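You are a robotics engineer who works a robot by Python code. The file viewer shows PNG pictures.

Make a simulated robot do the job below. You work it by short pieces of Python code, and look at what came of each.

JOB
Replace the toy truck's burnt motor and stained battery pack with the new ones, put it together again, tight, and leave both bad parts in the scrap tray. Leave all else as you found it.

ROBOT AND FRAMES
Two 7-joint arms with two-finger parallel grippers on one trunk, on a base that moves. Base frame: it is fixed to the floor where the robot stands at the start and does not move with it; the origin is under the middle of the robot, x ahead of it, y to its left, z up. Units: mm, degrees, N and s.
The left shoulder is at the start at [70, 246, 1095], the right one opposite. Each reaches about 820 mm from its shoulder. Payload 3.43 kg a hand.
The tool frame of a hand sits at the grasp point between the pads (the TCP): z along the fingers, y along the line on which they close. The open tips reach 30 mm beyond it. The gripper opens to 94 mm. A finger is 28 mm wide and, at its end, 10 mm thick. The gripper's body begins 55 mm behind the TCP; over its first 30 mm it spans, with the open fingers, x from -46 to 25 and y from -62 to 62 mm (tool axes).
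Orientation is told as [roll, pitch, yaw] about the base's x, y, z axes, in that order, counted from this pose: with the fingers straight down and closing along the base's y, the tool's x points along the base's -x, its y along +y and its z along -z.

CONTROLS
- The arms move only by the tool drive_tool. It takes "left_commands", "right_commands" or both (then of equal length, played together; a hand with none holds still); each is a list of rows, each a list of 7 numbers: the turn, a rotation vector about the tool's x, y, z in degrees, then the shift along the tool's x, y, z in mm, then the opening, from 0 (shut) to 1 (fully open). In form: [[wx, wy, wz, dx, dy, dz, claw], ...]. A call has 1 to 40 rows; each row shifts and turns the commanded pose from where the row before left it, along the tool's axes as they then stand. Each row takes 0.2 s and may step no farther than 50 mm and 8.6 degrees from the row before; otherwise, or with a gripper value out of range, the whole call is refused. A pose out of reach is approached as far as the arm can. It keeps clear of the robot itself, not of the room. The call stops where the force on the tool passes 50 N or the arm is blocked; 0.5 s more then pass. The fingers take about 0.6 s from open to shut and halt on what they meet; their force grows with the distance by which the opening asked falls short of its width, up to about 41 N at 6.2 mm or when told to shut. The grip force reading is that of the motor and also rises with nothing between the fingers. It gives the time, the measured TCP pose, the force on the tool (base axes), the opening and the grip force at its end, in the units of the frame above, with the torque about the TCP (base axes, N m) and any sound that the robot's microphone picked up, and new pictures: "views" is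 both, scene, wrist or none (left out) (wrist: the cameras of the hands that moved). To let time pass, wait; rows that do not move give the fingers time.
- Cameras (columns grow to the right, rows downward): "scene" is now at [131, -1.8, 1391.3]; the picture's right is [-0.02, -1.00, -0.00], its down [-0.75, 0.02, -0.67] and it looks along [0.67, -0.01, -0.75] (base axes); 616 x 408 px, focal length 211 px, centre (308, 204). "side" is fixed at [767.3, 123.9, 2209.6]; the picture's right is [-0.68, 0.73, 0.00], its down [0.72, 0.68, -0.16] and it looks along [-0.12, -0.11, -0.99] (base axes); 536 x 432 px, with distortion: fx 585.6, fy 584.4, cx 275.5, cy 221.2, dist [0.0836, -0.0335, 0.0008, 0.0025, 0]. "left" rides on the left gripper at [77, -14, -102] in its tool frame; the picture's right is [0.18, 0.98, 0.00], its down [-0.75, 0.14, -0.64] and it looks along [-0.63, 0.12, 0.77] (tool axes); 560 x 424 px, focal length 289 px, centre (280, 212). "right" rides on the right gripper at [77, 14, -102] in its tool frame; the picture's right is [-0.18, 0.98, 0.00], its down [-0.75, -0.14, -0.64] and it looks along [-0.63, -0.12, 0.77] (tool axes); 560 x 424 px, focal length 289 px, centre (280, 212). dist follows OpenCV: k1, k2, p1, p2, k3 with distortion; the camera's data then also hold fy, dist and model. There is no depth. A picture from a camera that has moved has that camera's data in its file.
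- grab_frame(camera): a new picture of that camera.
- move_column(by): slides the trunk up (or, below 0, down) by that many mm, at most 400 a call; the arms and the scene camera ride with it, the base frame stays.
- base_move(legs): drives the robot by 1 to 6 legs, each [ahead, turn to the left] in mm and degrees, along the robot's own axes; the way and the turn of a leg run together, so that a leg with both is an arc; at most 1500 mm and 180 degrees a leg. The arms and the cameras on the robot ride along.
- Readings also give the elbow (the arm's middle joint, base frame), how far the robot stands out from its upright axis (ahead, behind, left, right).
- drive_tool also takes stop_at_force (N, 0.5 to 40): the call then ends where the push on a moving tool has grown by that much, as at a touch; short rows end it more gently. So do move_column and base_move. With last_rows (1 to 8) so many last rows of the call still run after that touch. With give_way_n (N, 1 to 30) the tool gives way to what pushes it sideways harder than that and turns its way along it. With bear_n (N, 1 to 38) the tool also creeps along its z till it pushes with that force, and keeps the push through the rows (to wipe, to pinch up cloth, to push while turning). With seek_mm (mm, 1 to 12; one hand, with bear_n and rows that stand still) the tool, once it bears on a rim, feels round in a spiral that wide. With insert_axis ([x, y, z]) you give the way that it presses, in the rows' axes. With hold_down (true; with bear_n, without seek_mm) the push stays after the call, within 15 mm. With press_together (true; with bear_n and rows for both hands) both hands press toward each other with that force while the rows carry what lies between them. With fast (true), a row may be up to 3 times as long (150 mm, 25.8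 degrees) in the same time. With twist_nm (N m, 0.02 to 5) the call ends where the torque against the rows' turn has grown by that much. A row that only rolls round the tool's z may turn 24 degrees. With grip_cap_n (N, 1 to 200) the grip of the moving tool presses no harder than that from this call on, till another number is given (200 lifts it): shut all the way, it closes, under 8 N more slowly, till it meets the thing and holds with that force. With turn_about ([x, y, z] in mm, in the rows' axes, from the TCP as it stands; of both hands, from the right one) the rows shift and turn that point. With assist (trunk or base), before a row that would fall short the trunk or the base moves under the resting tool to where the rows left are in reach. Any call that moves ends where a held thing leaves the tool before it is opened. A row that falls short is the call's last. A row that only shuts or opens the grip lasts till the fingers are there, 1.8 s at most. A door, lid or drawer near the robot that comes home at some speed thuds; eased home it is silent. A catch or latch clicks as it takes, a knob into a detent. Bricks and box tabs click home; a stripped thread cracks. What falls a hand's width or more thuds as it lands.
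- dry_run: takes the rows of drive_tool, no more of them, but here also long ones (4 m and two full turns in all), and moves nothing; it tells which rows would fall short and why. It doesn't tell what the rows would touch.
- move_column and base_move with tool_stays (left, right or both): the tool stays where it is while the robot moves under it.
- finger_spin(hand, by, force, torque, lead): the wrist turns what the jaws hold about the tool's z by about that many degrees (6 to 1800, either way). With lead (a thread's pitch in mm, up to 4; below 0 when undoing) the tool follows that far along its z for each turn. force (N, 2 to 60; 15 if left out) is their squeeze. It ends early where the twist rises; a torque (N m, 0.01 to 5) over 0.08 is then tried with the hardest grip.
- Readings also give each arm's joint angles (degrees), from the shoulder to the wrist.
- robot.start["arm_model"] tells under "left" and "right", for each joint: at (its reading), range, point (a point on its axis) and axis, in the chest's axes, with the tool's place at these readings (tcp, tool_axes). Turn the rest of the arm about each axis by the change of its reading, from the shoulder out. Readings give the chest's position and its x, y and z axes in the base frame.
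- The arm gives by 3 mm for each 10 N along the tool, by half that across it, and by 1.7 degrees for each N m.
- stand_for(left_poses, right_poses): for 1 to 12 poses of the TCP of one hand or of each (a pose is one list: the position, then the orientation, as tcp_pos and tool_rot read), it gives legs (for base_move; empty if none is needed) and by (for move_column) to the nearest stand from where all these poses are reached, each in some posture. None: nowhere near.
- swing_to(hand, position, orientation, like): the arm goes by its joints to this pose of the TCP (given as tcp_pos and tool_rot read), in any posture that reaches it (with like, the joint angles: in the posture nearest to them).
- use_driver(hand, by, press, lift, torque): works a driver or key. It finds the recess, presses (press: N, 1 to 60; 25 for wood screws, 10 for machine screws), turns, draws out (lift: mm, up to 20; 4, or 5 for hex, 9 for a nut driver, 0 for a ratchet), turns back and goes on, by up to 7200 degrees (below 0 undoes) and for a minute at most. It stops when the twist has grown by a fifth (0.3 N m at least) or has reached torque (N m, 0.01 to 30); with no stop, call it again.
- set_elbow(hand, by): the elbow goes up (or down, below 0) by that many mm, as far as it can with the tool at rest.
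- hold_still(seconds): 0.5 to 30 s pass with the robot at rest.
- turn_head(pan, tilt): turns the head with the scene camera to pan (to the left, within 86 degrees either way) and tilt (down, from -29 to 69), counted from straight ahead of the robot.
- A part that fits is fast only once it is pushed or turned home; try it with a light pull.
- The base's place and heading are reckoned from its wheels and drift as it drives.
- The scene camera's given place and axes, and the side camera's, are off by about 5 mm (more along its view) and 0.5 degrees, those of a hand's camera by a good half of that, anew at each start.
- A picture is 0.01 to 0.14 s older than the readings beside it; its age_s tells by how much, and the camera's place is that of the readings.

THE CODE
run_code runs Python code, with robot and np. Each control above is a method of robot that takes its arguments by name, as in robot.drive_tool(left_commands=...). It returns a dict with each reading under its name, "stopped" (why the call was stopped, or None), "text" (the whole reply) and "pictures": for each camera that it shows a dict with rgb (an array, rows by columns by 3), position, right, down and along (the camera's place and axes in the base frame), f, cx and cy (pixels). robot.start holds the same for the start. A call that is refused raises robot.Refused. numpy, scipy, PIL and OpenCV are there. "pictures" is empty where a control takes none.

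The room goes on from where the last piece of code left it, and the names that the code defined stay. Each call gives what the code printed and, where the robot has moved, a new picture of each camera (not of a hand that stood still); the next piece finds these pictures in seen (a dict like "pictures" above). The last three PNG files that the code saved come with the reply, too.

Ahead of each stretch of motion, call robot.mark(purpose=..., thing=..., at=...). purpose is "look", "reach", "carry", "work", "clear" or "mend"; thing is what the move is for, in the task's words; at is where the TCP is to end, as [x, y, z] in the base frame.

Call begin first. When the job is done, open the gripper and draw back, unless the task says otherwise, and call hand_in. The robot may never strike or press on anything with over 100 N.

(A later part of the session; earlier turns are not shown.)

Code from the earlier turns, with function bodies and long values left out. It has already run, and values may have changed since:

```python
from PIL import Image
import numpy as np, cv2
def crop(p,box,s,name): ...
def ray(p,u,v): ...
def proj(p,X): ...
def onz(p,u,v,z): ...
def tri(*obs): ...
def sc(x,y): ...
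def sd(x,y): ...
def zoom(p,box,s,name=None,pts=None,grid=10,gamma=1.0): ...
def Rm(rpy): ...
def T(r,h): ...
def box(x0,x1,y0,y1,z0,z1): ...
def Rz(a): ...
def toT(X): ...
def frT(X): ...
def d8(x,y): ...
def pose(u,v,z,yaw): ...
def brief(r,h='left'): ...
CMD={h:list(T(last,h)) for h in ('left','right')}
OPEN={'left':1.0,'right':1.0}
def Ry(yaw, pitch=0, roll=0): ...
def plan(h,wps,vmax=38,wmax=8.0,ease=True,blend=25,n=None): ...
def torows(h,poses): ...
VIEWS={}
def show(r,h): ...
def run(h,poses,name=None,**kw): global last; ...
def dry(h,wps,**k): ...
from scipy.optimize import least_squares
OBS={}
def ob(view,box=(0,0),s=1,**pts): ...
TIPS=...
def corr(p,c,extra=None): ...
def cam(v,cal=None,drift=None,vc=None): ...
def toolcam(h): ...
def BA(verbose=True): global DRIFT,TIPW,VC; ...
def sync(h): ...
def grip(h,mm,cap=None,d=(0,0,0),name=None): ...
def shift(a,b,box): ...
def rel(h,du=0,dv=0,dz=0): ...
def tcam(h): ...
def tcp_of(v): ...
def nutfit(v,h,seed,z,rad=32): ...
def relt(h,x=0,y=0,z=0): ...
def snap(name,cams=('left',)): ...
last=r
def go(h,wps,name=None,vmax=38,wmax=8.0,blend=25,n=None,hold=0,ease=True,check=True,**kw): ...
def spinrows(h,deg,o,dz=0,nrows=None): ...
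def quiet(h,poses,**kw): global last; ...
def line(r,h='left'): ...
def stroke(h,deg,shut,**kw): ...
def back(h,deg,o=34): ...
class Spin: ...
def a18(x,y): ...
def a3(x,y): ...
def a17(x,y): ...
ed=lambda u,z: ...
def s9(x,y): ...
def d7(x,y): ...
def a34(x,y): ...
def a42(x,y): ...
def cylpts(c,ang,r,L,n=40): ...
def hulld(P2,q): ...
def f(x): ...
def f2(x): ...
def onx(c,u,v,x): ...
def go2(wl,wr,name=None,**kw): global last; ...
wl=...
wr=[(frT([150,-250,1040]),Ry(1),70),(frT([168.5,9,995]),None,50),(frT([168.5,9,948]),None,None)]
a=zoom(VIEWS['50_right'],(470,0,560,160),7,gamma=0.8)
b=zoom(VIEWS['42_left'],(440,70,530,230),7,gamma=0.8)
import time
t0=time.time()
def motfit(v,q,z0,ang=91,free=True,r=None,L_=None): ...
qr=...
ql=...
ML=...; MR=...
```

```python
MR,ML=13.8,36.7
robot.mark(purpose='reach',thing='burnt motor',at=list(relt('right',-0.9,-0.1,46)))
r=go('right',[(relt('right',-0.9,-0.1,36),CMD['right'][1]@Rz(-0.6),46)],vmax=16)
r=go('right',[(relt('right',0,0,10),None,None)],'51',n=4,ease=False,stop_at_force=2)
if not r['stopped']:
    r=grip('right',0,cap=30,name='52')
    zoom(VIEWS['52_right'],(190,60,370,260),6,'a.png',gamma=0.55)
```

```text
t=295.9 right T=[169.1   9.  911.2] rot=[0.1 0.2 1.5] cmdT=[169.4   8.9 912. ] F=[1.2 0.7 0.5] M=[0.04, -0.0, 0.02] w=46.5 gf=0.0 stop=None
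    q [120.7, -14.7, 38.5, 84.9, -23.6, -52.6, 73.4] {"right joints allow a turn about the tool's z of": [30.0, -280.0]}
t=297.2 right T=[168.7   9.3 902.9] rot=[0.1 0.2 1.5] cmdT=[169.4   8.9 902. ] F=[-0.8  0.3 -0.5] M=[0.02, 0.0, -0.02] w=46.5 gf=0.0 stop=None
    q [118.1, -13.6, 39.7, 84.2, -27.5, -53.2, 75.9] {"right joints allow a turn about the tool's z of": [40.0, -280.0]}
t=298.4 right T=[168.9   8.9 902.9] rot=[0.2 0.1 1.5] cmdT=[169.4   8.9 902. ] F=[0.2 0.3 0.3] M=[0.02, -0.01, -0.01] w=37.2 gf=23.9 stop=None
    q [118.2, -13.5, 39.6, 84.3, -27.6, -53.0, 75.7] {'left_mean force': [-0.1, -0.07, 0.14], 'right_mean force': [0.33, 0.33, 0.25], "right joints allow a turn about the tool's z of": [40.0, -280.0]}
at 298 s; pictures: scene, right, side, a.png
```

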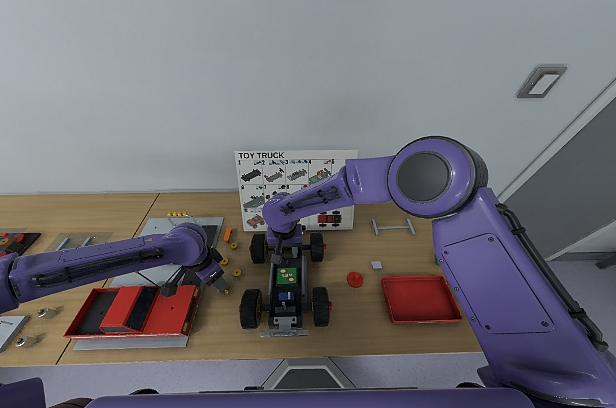

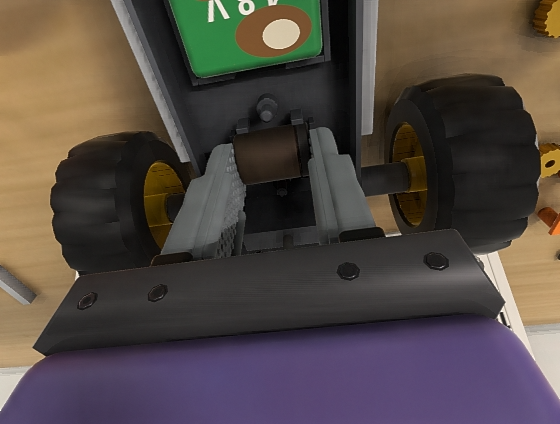

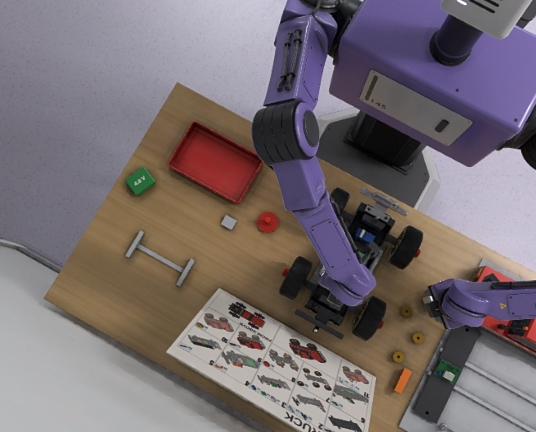

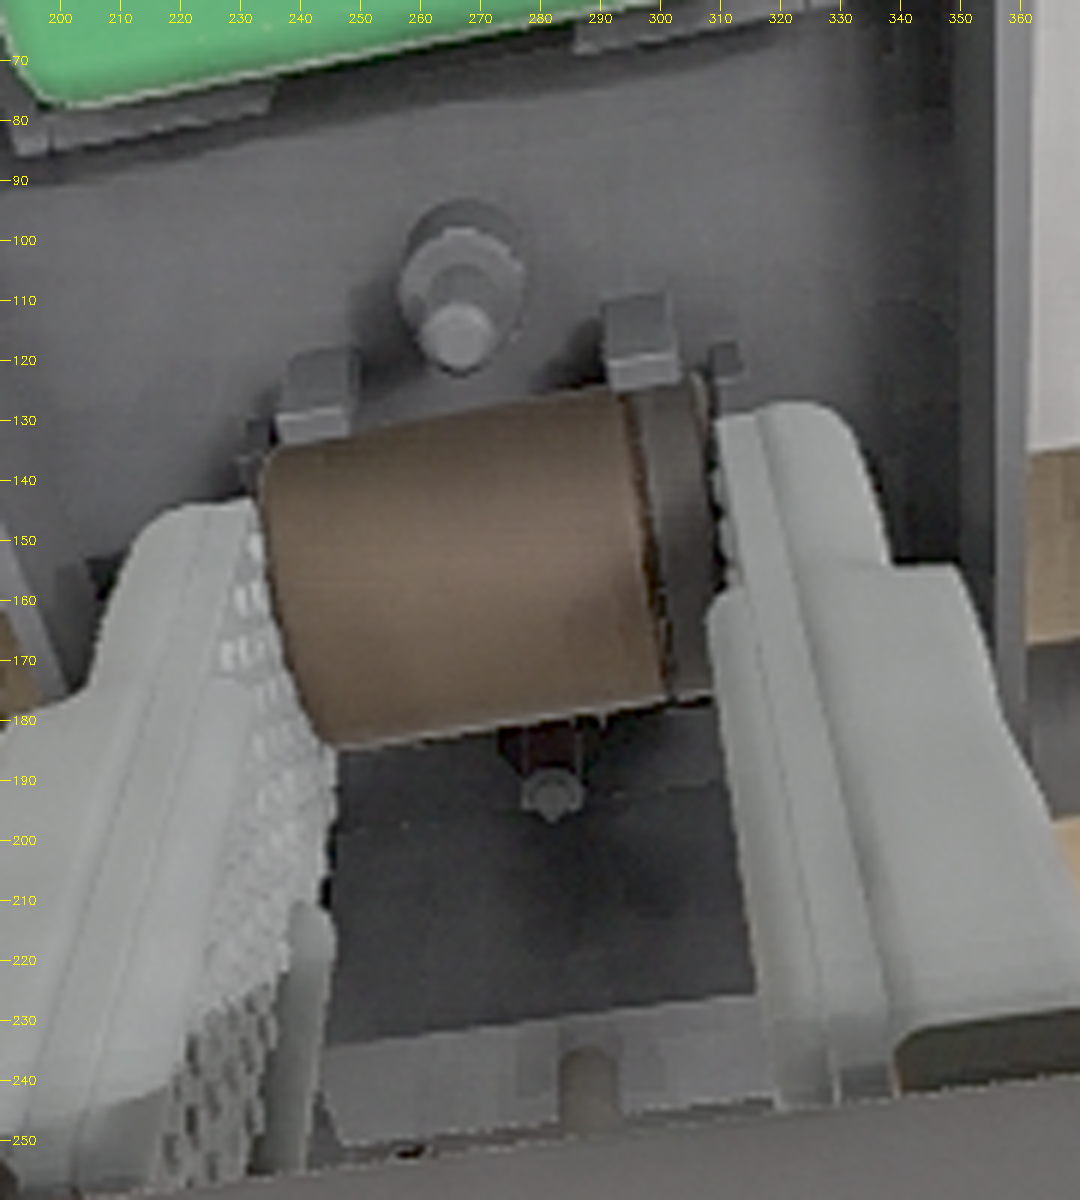

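```python
robot.mark(purpose='work',thing='burnt motor',at=list(rel('right',dz=20)))
r=go('right',[(rel('right',dz=5),None,None)],'53',n=4,ease=False,hold=2,stop_at_force=12)
print(shift(VIEWS['52_right'],VIEWS['53_right'],(240,140,305,188)),shift(VIEWS['52_right'],VIEWS['53_right'],(200,5,320,85)))
```

```text
t=299.9 right T=[168.    9.  906.6] rot=[0.1 0.1 1.5] cmdT=[169.4   8.9 907. ] F=[ 0.2 -0.5 -1.1] M=[0.02, -0.03, -0.02] w=37.2 gf=24.4 stop=None
    q [118.9, -13.4, 39.9, 84.7, -27.2, -53.3, 75.9] {'left_mean force': [0.34, -0.19, 0.16], 'right_mean force': [1.06, 0.41, -0.43], "right joints allow a turn about the tool's z of": [40.0, -280.0]}
[-0.04, -0.09, 0.99] [0.84, -0.77, 0.98]
at 300 s; pictures: scene, right, side
```

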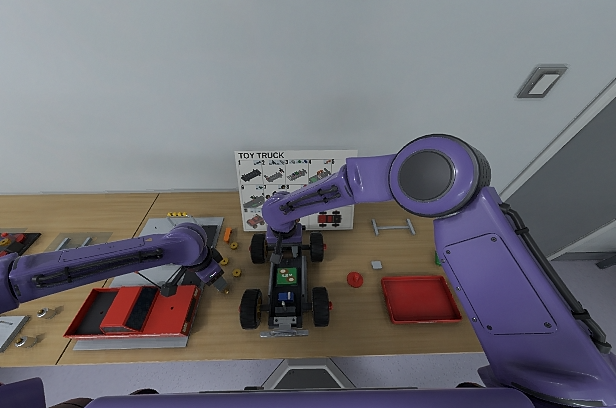

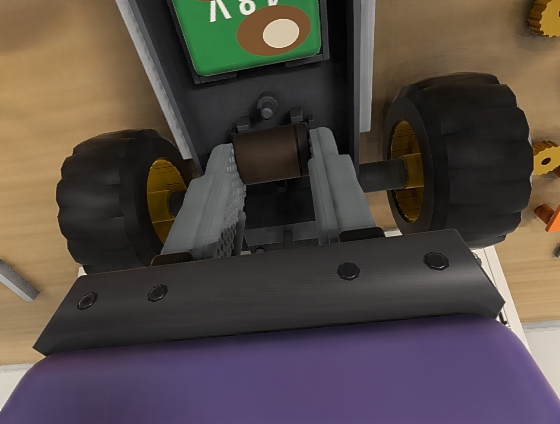

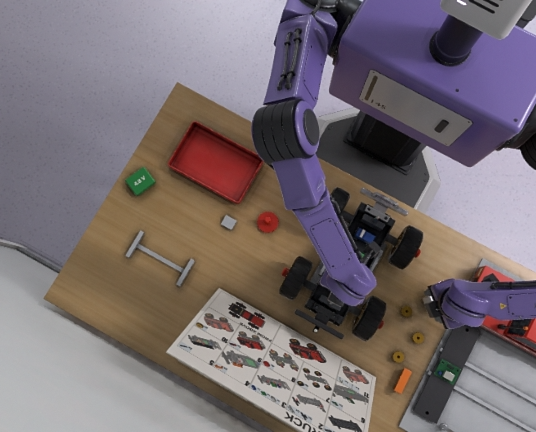

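```python
c1s,c0d=cam('1_scene'),cam('0_side')
TR=[]
for a,b in (((310,580),(835,620)),((684,570),(410,385)),((797,832),(565,130)),((378,856),(978,350))):
    X,e=tri((c1s,330+a[0]/6,180+a[1]/6),(c0d,100+b[0]/6,100+b[1]/6));TR.append(toT(X));print(toT(X),e)
TRC=np.mean(TR,0);print(TRC)
robot.mark(purpose='carry',thing='burnt motor',at=list(frT([TRC[0]+10,TRC[1]-42,853])))
wp=[(rel('right',dz=70),None,None),(frT([130,-200,985]),None,None),(frT([TRC[0]+10,TRC[1]-42,925]),None,None),(frT([TRC[0]+10,TRC[1]-42,868]),None,None)]
r=go('right',wp,'54',blend=22)
```

```text
[ 107.5 -290.4  820.7] [0.1 0.1]
[ 107.8 -488.2  824.5] [0.9 0.9]
[ -16.4 -489.7  817.7] [0.4 0.4]
[ -20.6 -296.3  804.7] [1.8 1.8]
[  44.6 -391.2  816.9]
t=304.0 right T=[  53.9 -433.3  868.3] rot=[-0.1  0.   1.4] cmdT=[  54.6 -433.2  868. ] F=[-0.7  0.6 -1.1] M=[0.02, 0.03, 0.0] w=37.2 gf=24.0 stop=None
    q [149.2, 49.3, -13.8, 126.5, -74.1, -35.8, 47.0] {"right joints allow a turn about the tool's z of": [250.0, -220.0]}
at 304 s; pictures: scene, right, side
```

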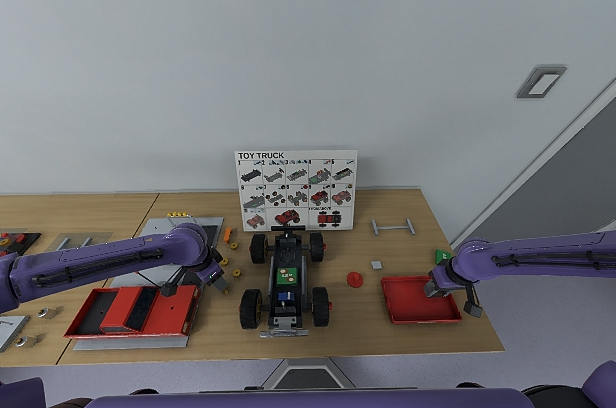

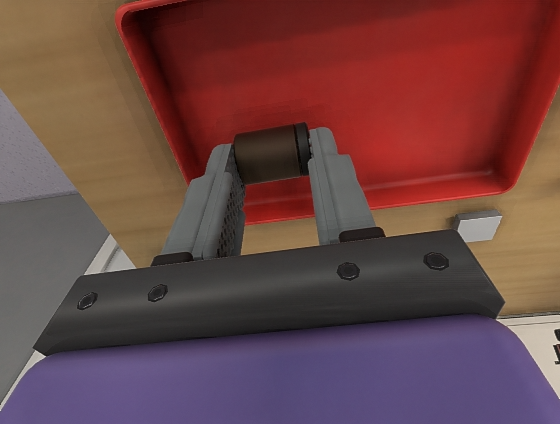

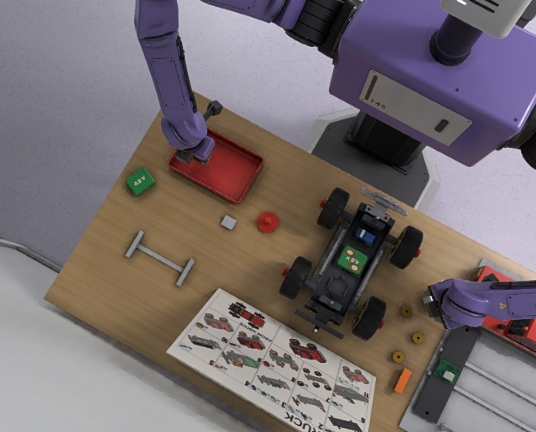

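```python
r=go('right',[(rel('right',dv=3,dz=-24),None,None)],n=8,ease=False,stop_at_force=2.5)
robot.mark(purpose='clear',thing='burnt motor',at=list(rel('right',dz=60)))
r=grip('right',50,name='55')
robot.mark(purpose='reach',thing='stained battery pack',at=list(frT([101,8.5,891])))
wr=[(rel('right',dz=75),None,None),(frT([110,-200,985]),Ry(55),62),(frT([101,8.5,985]),Ry(91),None),(frT([101,8.5,940]),None,None)]
r=go('right',wr,'56',blend=22)
zoom(VIEWS['56_right'],(150,0,410,260),5,'a.png',gamma=0.6)
```

```text
t=306.0 right T=[  52.9 -430.4  852.1] rot=[0.  0.  1.4] cmdT=[  52.9 -430.4  852.1] F=[-0.6  0.9  0. ] M=[0.04, 0.01, 0.0] w=37.2 gf=24.3 stop=stopped in row 8 (right hand): the force on the tool changed by as much as was asked; the commanded pose now lies on the row's line, as far along as the tool got
    q [144.5, 50.2, -11.4, 125.2, -78.1, -34.7, 50.0] {"right joints allow a turn about the tool's z of": [260.0, -220.0], 'stopped in row 8 (right hand)': "the force on the tool changed by as much as was asked; the commanded pose now lies on the row's line, as far along as the tool got"}
t=306.5 right T=[  52.9 -430.4  852. ] rot=[0.  0.  1.4] cmdT=[  52.9 -430.4  852.1] F=[-0.1  0.4  0.2] M=[-0.01, -0.04, -0.01] w=50.4 gf=0.1 stop=None
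    q [144.4, 50.2, -11.4, 125.2, -78.3, -34.6, 50.1] {'left_mean force': [0.19, 0.27, -0.17], 'right_mean force': [-0.18, 0.2, 0.11], "right joints allow a turn about the tool's z of": [260.0, -220.0]}
t=310.5 right T=[ 99.5   7.4 940.5] rot=[-0.3 -0.  91.3] cmdT=[101.    8.5 940. ] F=[ 0.2  0.1 -0.5] M=[-0.03, 0.01, 0.04] w=61.2 gf=0.1 stop=None
    q [119.3, -1.9, 54.7, 101.2, -45.2, -61.9, 9.2] {"right joints allow a turn about the tool's z of": [90.0, -200.0]}
at 310 s; pictures: scene, right, side, a.png
```

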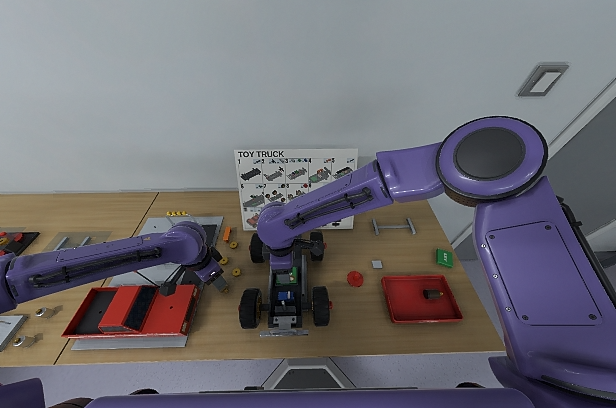

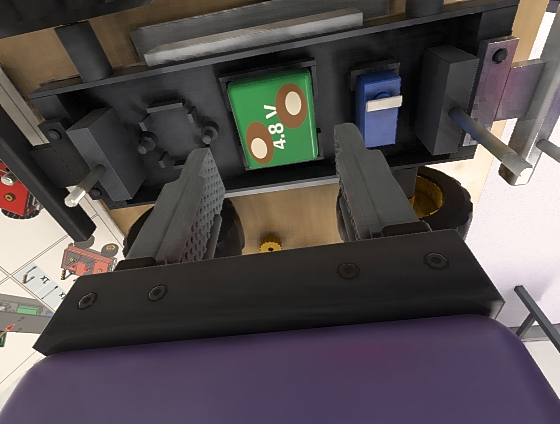

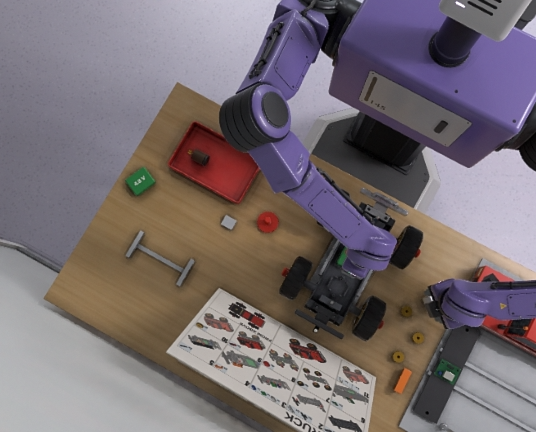

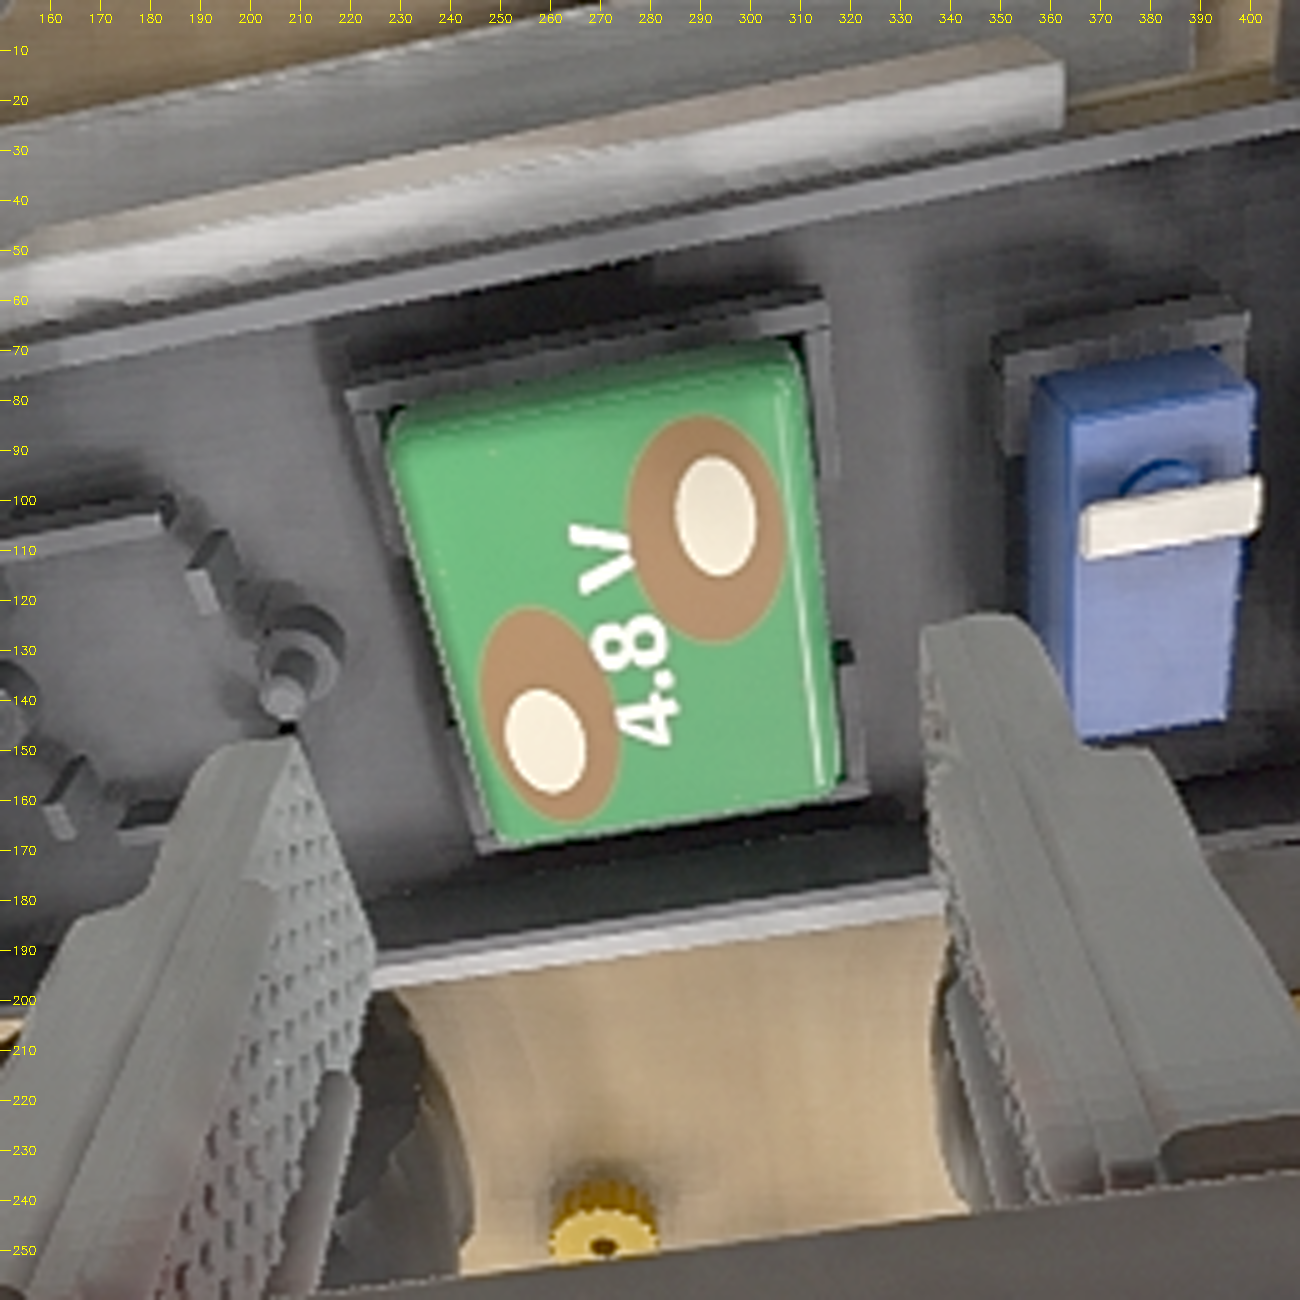

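```python
ob('56_right',(150,0),5,stain=(545,741),crR=(347,396),crL=(479,855),post=(285,699),nutF=(604,1246))
ob('52_right',(190,60),6,post=(458,339),crR=(14,157))
zoom(VIEWS['56_right'],(20,70,200,230),6,'a.png',gamma=0.6)
zoom(VIEWS['56_right'],(400,20,560,200),6,'b.png',gamma=0.6)
BA(['stain','crL','crR','post','nutF','bat'])
t=tcam('right');print(toT(tcp_of('56_right')[0]))
print('cradle',[onz(t,150+x/5,y/5,940-859.5)[:2] for x,y in((347,396),(830,308),(869,793),(479,855))])
print('gap',[onz(t,150+x/5,y/5,940-859.5)[:2] for x,y in((830,478),(845,662),(398,553),(450,722))])
for z in (73,75): print('bat',z,[onz(t,150+x/5,y/5,z)[:2] for x,y in((395,470),(480,790),(805,400),(838,760),(550,841),(790,802))])
```

```text
left [0.87, -0.39, 1.84, 0.2, 0.18, -0.08] +- [0.32, 0.42, 0.57, 0.1, 0.07, 0.08]
right [1.49, 1.25, 2.47, -0.16, 0.15, -0.03] +- [0.5, 0.58, 0.7, 0.15, 0.14, 0.11]
scene [-2.93, 11.0, 7.49, -0.31, -0.06, -0.27] +- [1.21, 1.89, 1.4, 0.15, 0.1, 0.1]
side [2.06, 6.42, 1.41, -0.22, 0.02, -0.51] +- [2.99, 3.31, 2.43, 0.15, 0.13, 0.09]
drift [-1.9  0.   0.1] tipw 13.997418197999524
0_left rms 0.26 {}
0_scene rms 0.54 {'hoodFR': [-0.4, -1.5], 'tabFR': [0.8, -1.0]}
0_side rms 0.44 {}
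1_left rms 0.39 {}
1_right rms 0.27 {}
1_scene rms 0.62 {'gear': [0.3, -1.3], 'tabFR': [-1.2, 0.7]}
24_left rms 0.16 {}
2_left rms 0.35 {}
39_scene rms 0.32 {}
39_side rms 0.23 {}
3_left rms 0.28 {}
42_left rms 0.31 {}
44_left rms 0.27 {}
46_left rms 0.41 {}
48_left rms 0.14 {}
50_left rms 0.09 {}
50_right rms 0.27 {}
52_right rms 0.29 {}
56_right rms 0.25 {}
6_left rms 0.36 {}
6_scene rms 0.24 {}
tipsleft rms 1.73 {0: [-1.4, -0.7], 3: [0.9, 2.6], 4: [1.4, -0.0], 5: [-1.5, -0.8], 6: [-1.4, -1.4]}
tipsright rms 1.99 {1: [1.0, 2.2], 2: [-0.4, 1.7], 4: [1.9, -2.2]}
bat [ 174.8 -528.2  813.6] [1.  1.  2.2]
crL [129.1  41.6 860.2] [0.3 0.5 1.5]
crR [129.2 -23.  861.9] [0.4 0.3 1.3]
nutF [136.9 179.4 811.7] [0.4 0.5 0.8]
post [145.7   9.3 869.7] [0.4 0.4 1.3]
stain [114.2  21.2 868.1] [0.3 0.4 1.3]
[100.5   8.8 941.3]
cradle [array([ 32.2, -28. ]), array([31.1, 28.8]), array([-31.9,  27.7]), array([-31.7, -29. ])]
gap [array([12.3, 26.8]), array([-11.7,  26.3]), array([ 13.2, -27.6]), array([-10.5, -27.4])]
bat 73 [array([ 25.1, -23.2]), array([-17.4, -24.4]), array([24. , 24.5]), array([-21.8,  23.6]), array([-26.9, -16.9]), array([-26.9,  16.5])]
bat 75 [array([ 24.6, -23.7]), array([-18.4, -24.8]), array([23.4, 24.6]), array([-22.9,  23.7]), array([-28.1, -17.3]), array([-28.1,  16.5])]
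at 310 s; pictures: a.png, b.png
```

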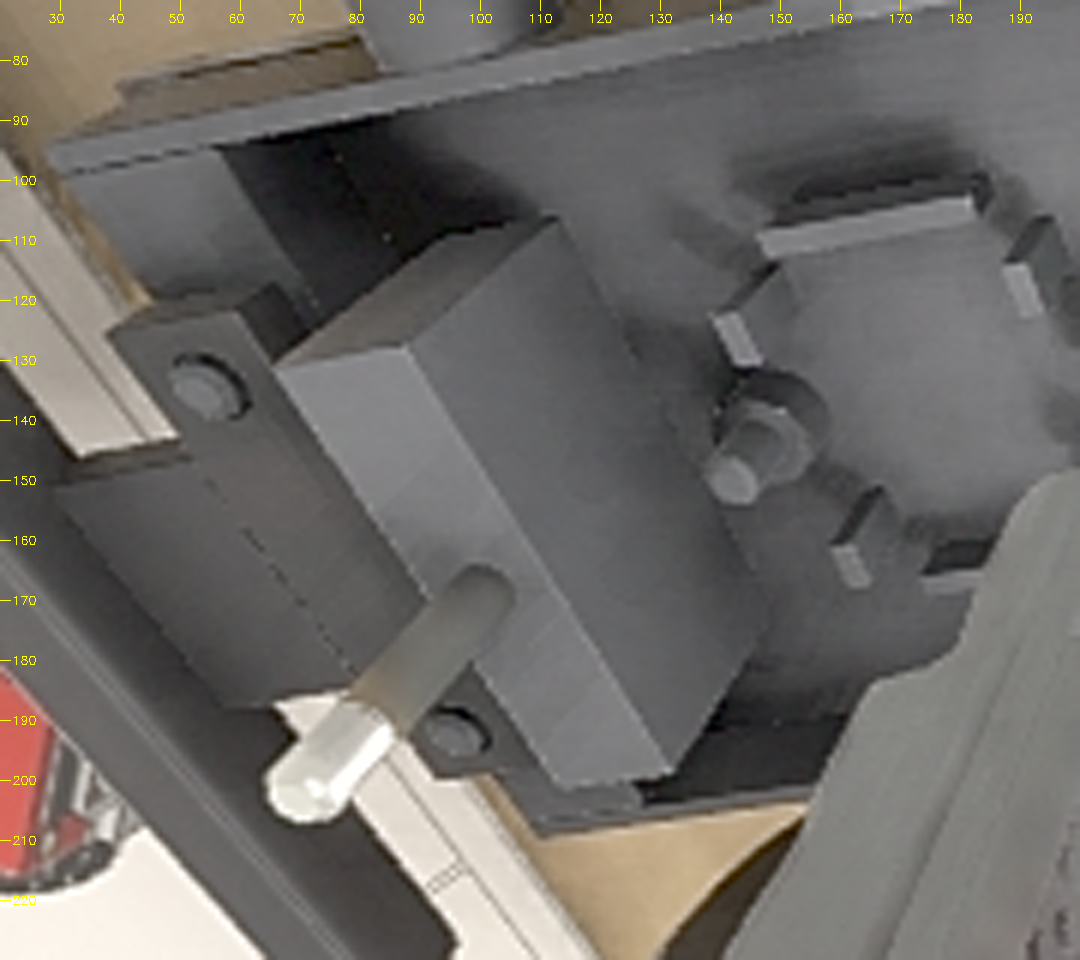

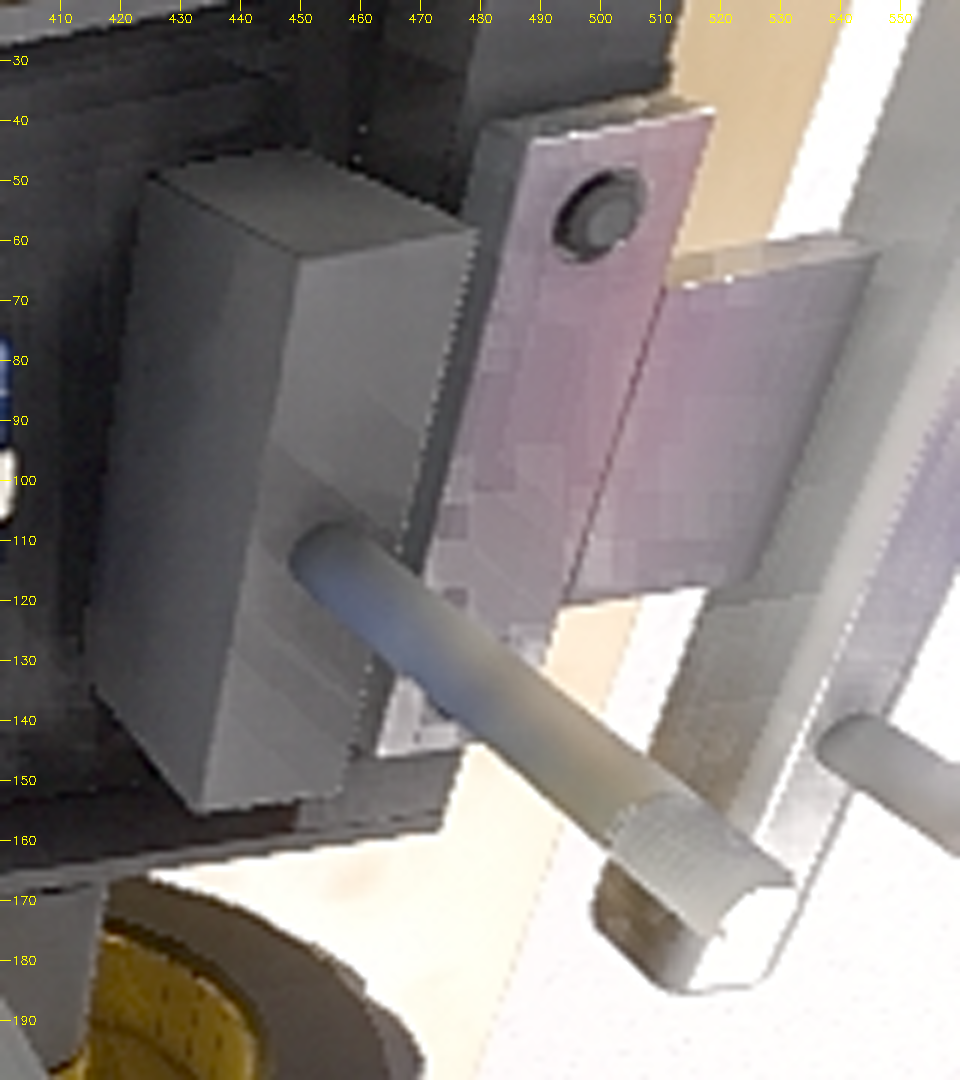

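```python
r=go('right',[(relt('right',0,-0.1,39),CMD['right'][1]@Rz(0.8),56)],vmax=16)
r=go('right',[(relt('right',0,0,9.6),None,None)],'57',n=4,ease=False,stop_at_force=2)
if r['stopped']: r=go('right',[(relt('right',0,0,-0.6),None,None)],n=1)
r=grip('right',0,cap=30,name='58')
BAT_GRIP=[CMD['right'][0].copy(),CMD['right'][1].copy()]
zoom(VIEWS['58_right'],(170,40,390,260),5,'a.png',gamma=0.6)
```

```text
t=312.0 right T=[101.    8.9 900.2] rot=[-0.1  0.1 90.5] cmdT=[101.1   8.5 901. ] F=[-0.   0.7  0. ] M=[0.02, -0.01, -0.02] w=55.5 gf=0.0 stop=None
    q [115.4, -5.0, 50.9, 99.0, -48.9, -57.1, 9.5] {"right joints allow a turn about the tool's z of": [90.0, -200.0]}
t=313.2 right T=[ 99.6   9.7 892.1] rot=[-0.1  0.1 90.5] cmdT=[101.1   8.5 891.4] F=[ 0.5 -0.1  0.7] M=[-0.01, -0.02, 0.0] w=55.5 gf=0.1 stop=None
    q [114.5, -5.7, 50.2, 98.4, -49.7, -56.2, 9.4] {"right joints allow a turn about the tool's z of": [80.0, -200.0]}
t=314.0 right T=[ 99.7   9.2 892.2] rot=[-0.1  0.1 90.5] cmdT=[101.1   8.5 891.4] F=[ 0.4 -0.4  0.6] M=[-0.02, -0.04, 0.0] w=49.2 gf=26.9 stop=None
    q [114.6, -5.7, 50.2, 98.5, -49.7, -56.2, 9.4] {'left_mean force': [0.35, -0.18, -0.08], 'right_mean force': [0.01, 0.14, 0.67], "right joints allow a turn about the tool's z of": [80.0, -200.0]}
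at 314 s; pictures: scene, right, side, a.png
```

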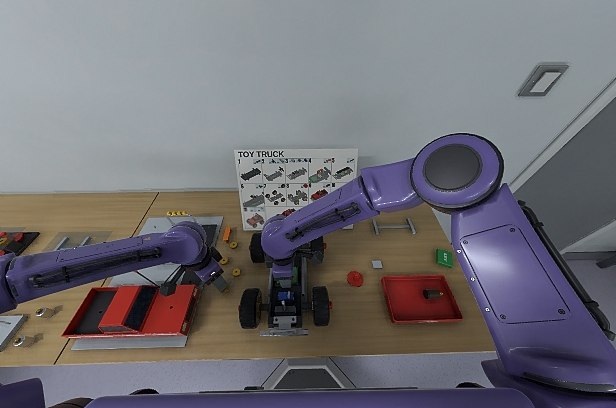

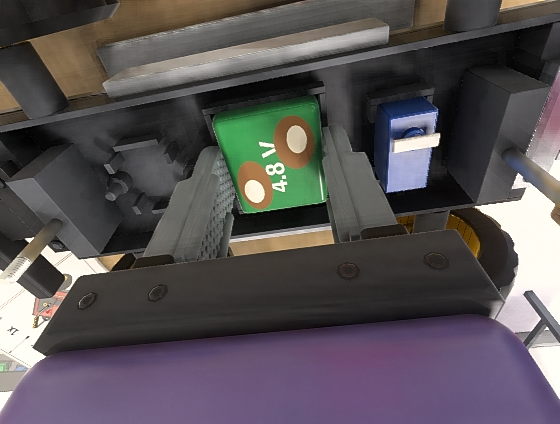

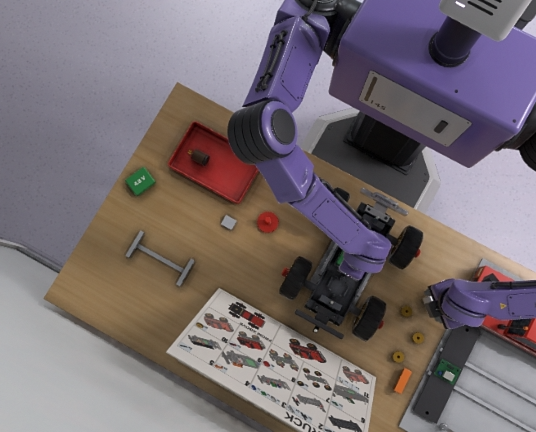

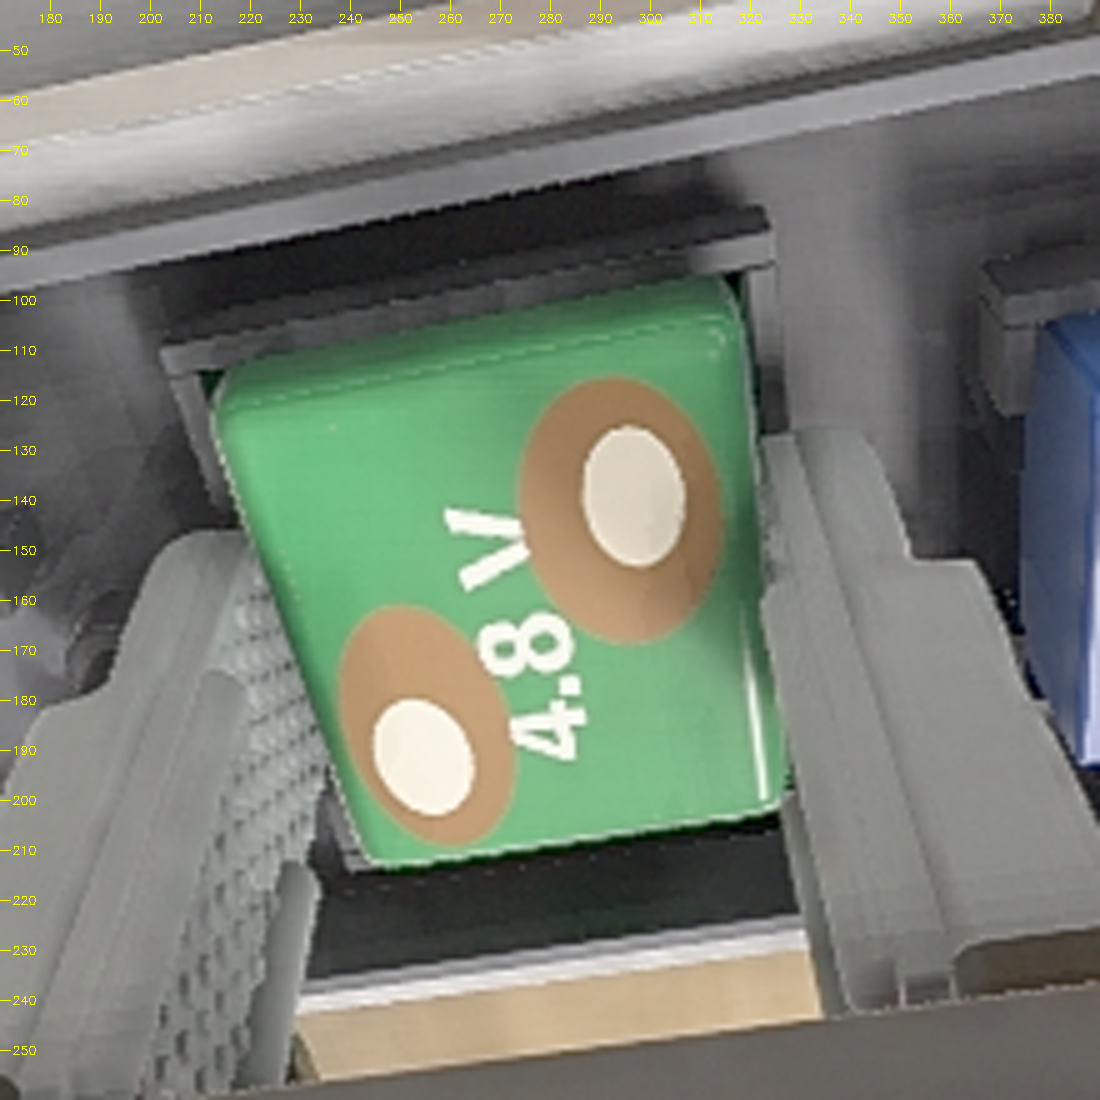

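```python
robot.mark(purpose='work',thing='stained battery pack',at=list(rel('right',dz=16)))
r=go('right',[(rel('right',dz=16),None,None)],'59',n=6,ease=False,hold=2,stop_at_force=7)
print(shift(VIEWS['58_right'],VIEWS['59_right'],(240,115,315,205)))
zoom(VIEWS['59_right'],(170,40,390,260),5,'a.png',gamma=0.6)
```

```text
t=315.8 right T=[ 99.4   8.7 907.5] rot=[-0.1 -0.  90.5] cmdT=[101.1   8.5 907.4] F=[ 0.6 -0.1 -0.3] M=[-0.02, 0.0, 0.0] w=49.2 gf=26.9 stop=None
    q [115.8, -4.2, 52.0, 99.4, -48.5, -58.5, 9.8] {'left_mean force': [0.44, -0.87, -0.43], 'right_mean force': [-0.32, 0.09, -0.75], "right joints allow a turn about the tool's z of": [90.0, -200.0]}
[0.02, 0.01, 0.99]
at 316 s; pictures: scene, right, side, a.png
```

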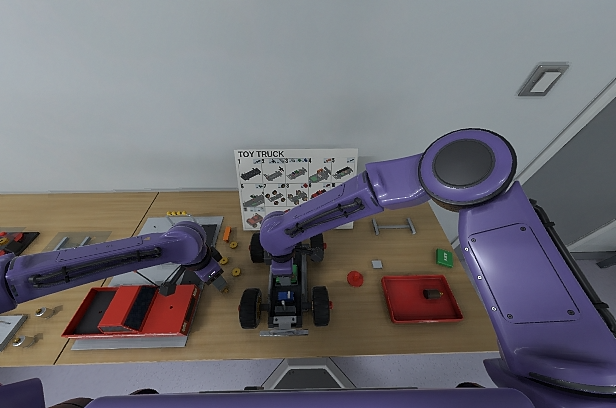

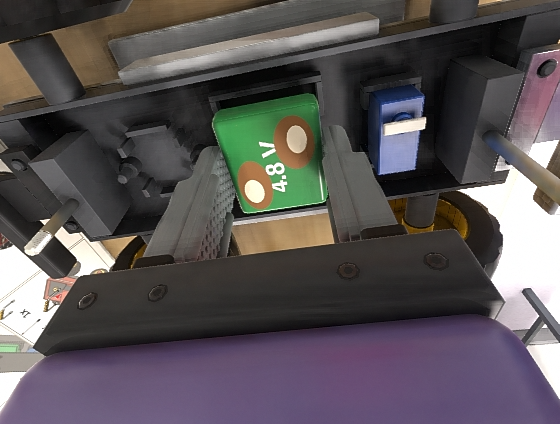

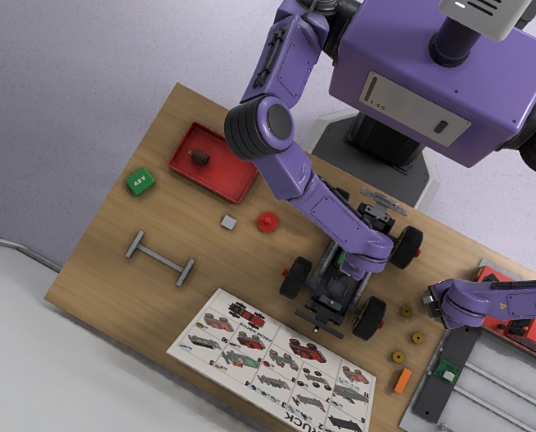

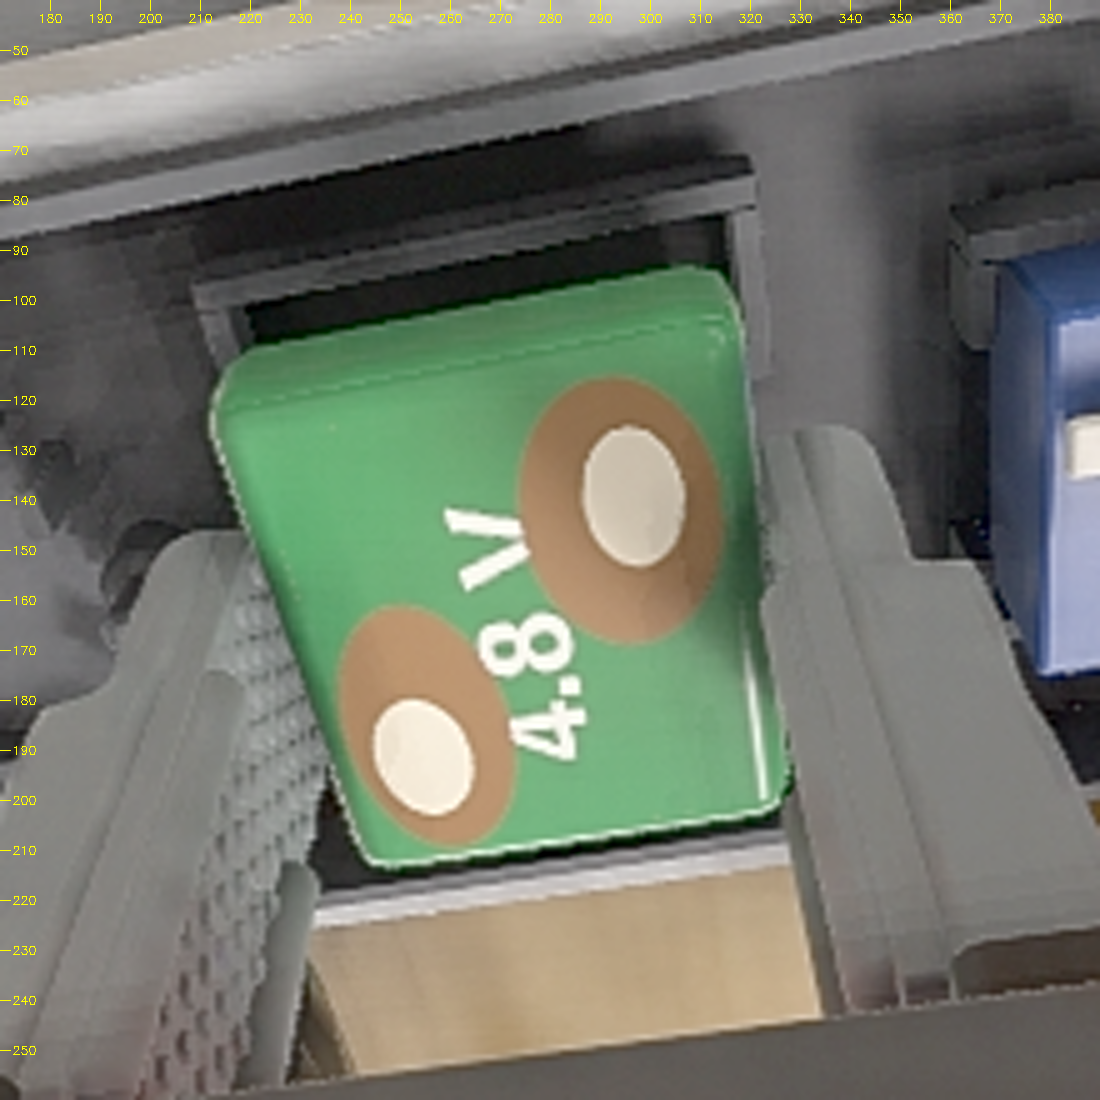

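```python
snap('59',('left',));print(shift(VIEWS['50_left'],VIEWS['59_left'],(220,95,320,165)))
MR,ML=13.8,37.3
print(motfit('50_left',ql,69.3,free=False))
robot.mark(purpose='carry',thing='stained battery pack',at=list(frT([55,-350,842])))
wr=[(rel('right',dz=60),None,None),(frT([110,-200,975]),Ry(45),None),(frT([55,-350,915]),Ry(0),None),(frT([55,-350,857]),None,None)]
wl=[(relt('left',0.5,-0.9,24),CMD['left'][1]@Rz(-0.3),47)]
r=go2(wl,wr,'60',blend=22)
r=go('right',[(rel('right',dz=-22),None,None)],'61',n=7,ease=False,stop_at_force=2.5)
zoom(VIEWS['60_left'],(190,60,370,240),6,'b.png',gamma=0.8)
```

```text
[-0.36, -0.63, 0.99]
([0.49, -0.83, 69.33, -0.6], 0.48)
t=319.6 left T=[ 94.8 218.6 860.3] rot=[  0.   -0.1 -40.8] cmdT=[ 94.6 219.1 861. ] F=[-0.4  0.4 -0.3] M=[-0.03, -0.0, 0.0] w=48.0 gf=0.1 stop=None
    q [101.1, 69.1, 51.0, 125.4, -82.9, -75.9, 38.9] {"left joints allow a turn about the tool's z of": [210.0, -130.0], "right joints allow a turn about the tool's z of": [250.0, -240.0]}
t=319.6 right T=[  56.7 -350.3  857.2] rot=[ 0.1 -0.1  0.4] cmdT=[  55. -350.  857.] F=[-0.5  0.3 -0.9] M=[-0.02, 0.0, 0.0] w=49.2 gf=26.8 stop=None
    q [137.4, 26.8, -2.7, 131.1, -77.3, -20.2, 65.7] {"left joints allow a turn about the tool's z of": [210.0, -130.0], "right joints allow a turn about the tool's z of": [250.0, -240.0]}
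t=321.5 right T=[  55.5 -349.3  842. ] rot=[0.1 0.  0.3] cmdT=[  55.5 -349.3  842. ] F=[-0.8  0.6  1.6] M=[0.01, 0.09, -0.04] w=49.2 gf=26.7 stop=stopped in row 7 (right hand): the force on the tool changed by as much as was asked; the commanded pose now lies on the row's line, as far along as the tool got
    q [133.6, 24.1, -2.7, 129.5, -81.8, -16.5, 69.6] {"right joints allow a turn about the tool's z of": [250.0, -240.0], 'stopped in row 7 (right hand)': "the force on the tool changed by as much as was asked; the commanded pose now lies on the row's line, as far along as the tool got"}
at 322 s; pictures: scene, right, left, side, b.png
```

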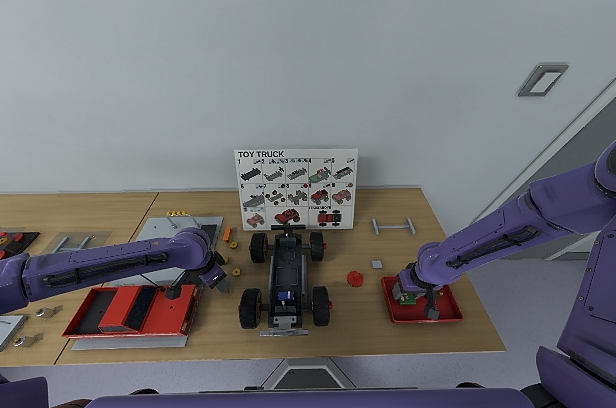

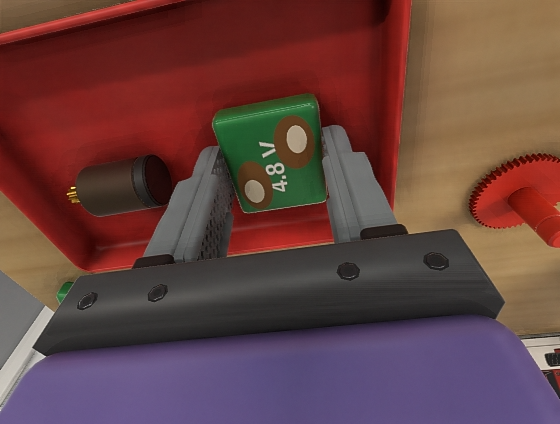

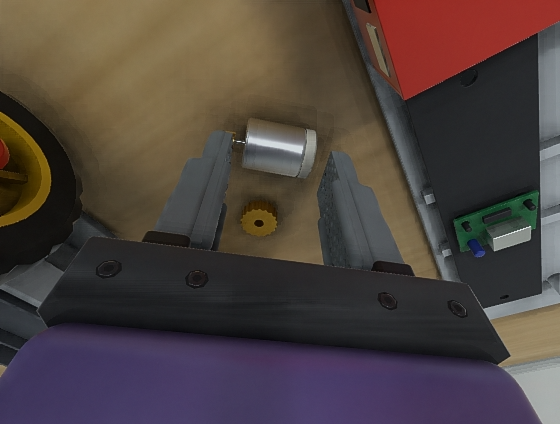

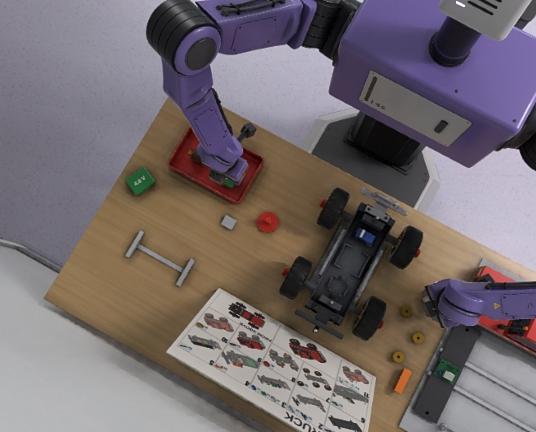

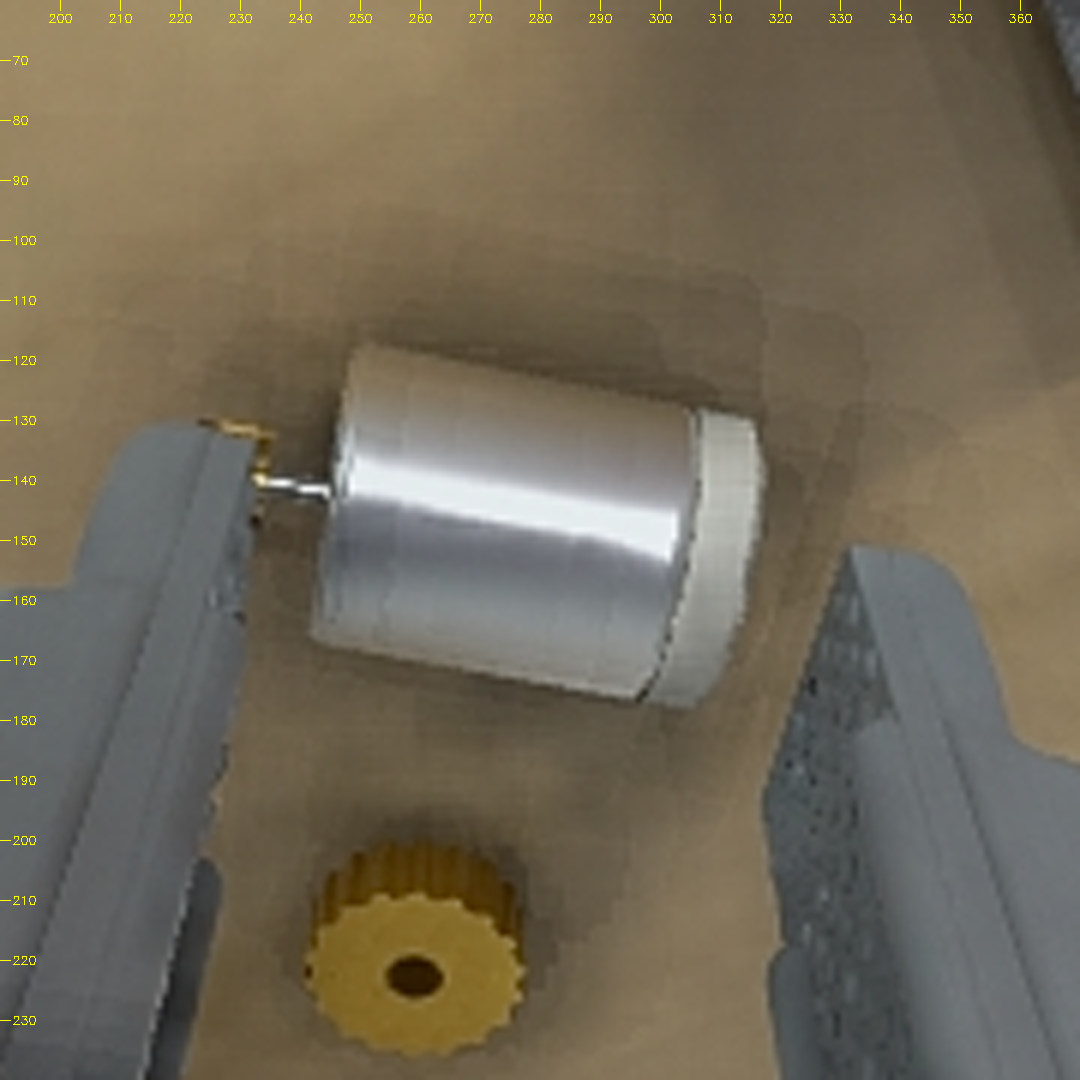

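```python
cr1=cam('1_right')
Q=np.array([toT(onz(cr1,310+x/5,y/5,815)) for x,y in((133,240),(329,282),(243,502),(73,463))]);print(Q)
dirn=(Q[2]+Q[3]-Q[0]-Q[1]);BY=np.degrees(np.arctan2(dirn[1],dirn[0]));print('far-pointing axis',BY,np.linalg.norm(dirn)/2,np.linalg.norm(Q[1]-Q[0]),Q.mean(0))
ql=[(190+x/6,60+y/6) for x,y in((365,346),(540,378),(745,414),(762,445),(760,540),(738,640),(695,709),(500,672),(313,637),(320,560),(342,420))]
print(motfit('60_left',ql,46),motfit('60_left',ql,45.5,free=False),toT(tcp_of('60_left')[0]))
```

```text
[[ 141.1 -543.1  815. ]
 [ 159.3 -496.7  815. ]
 [ 209.1 -518.2  815. ]
 [ 190.4 -562.   815. ]]
far-pointing axis -22.162190049386545 53.5054020939593 49.891851806399636 [ 175. -530.  815.]
([0.83, 0.21, 47.72, -0.06], 0.27) ([1.83, 0.03, 45.55, -0.43], 0.37) [ 94.2 218.5 858.7]
at 322 s; pictures: none, as the robot has not moved
```

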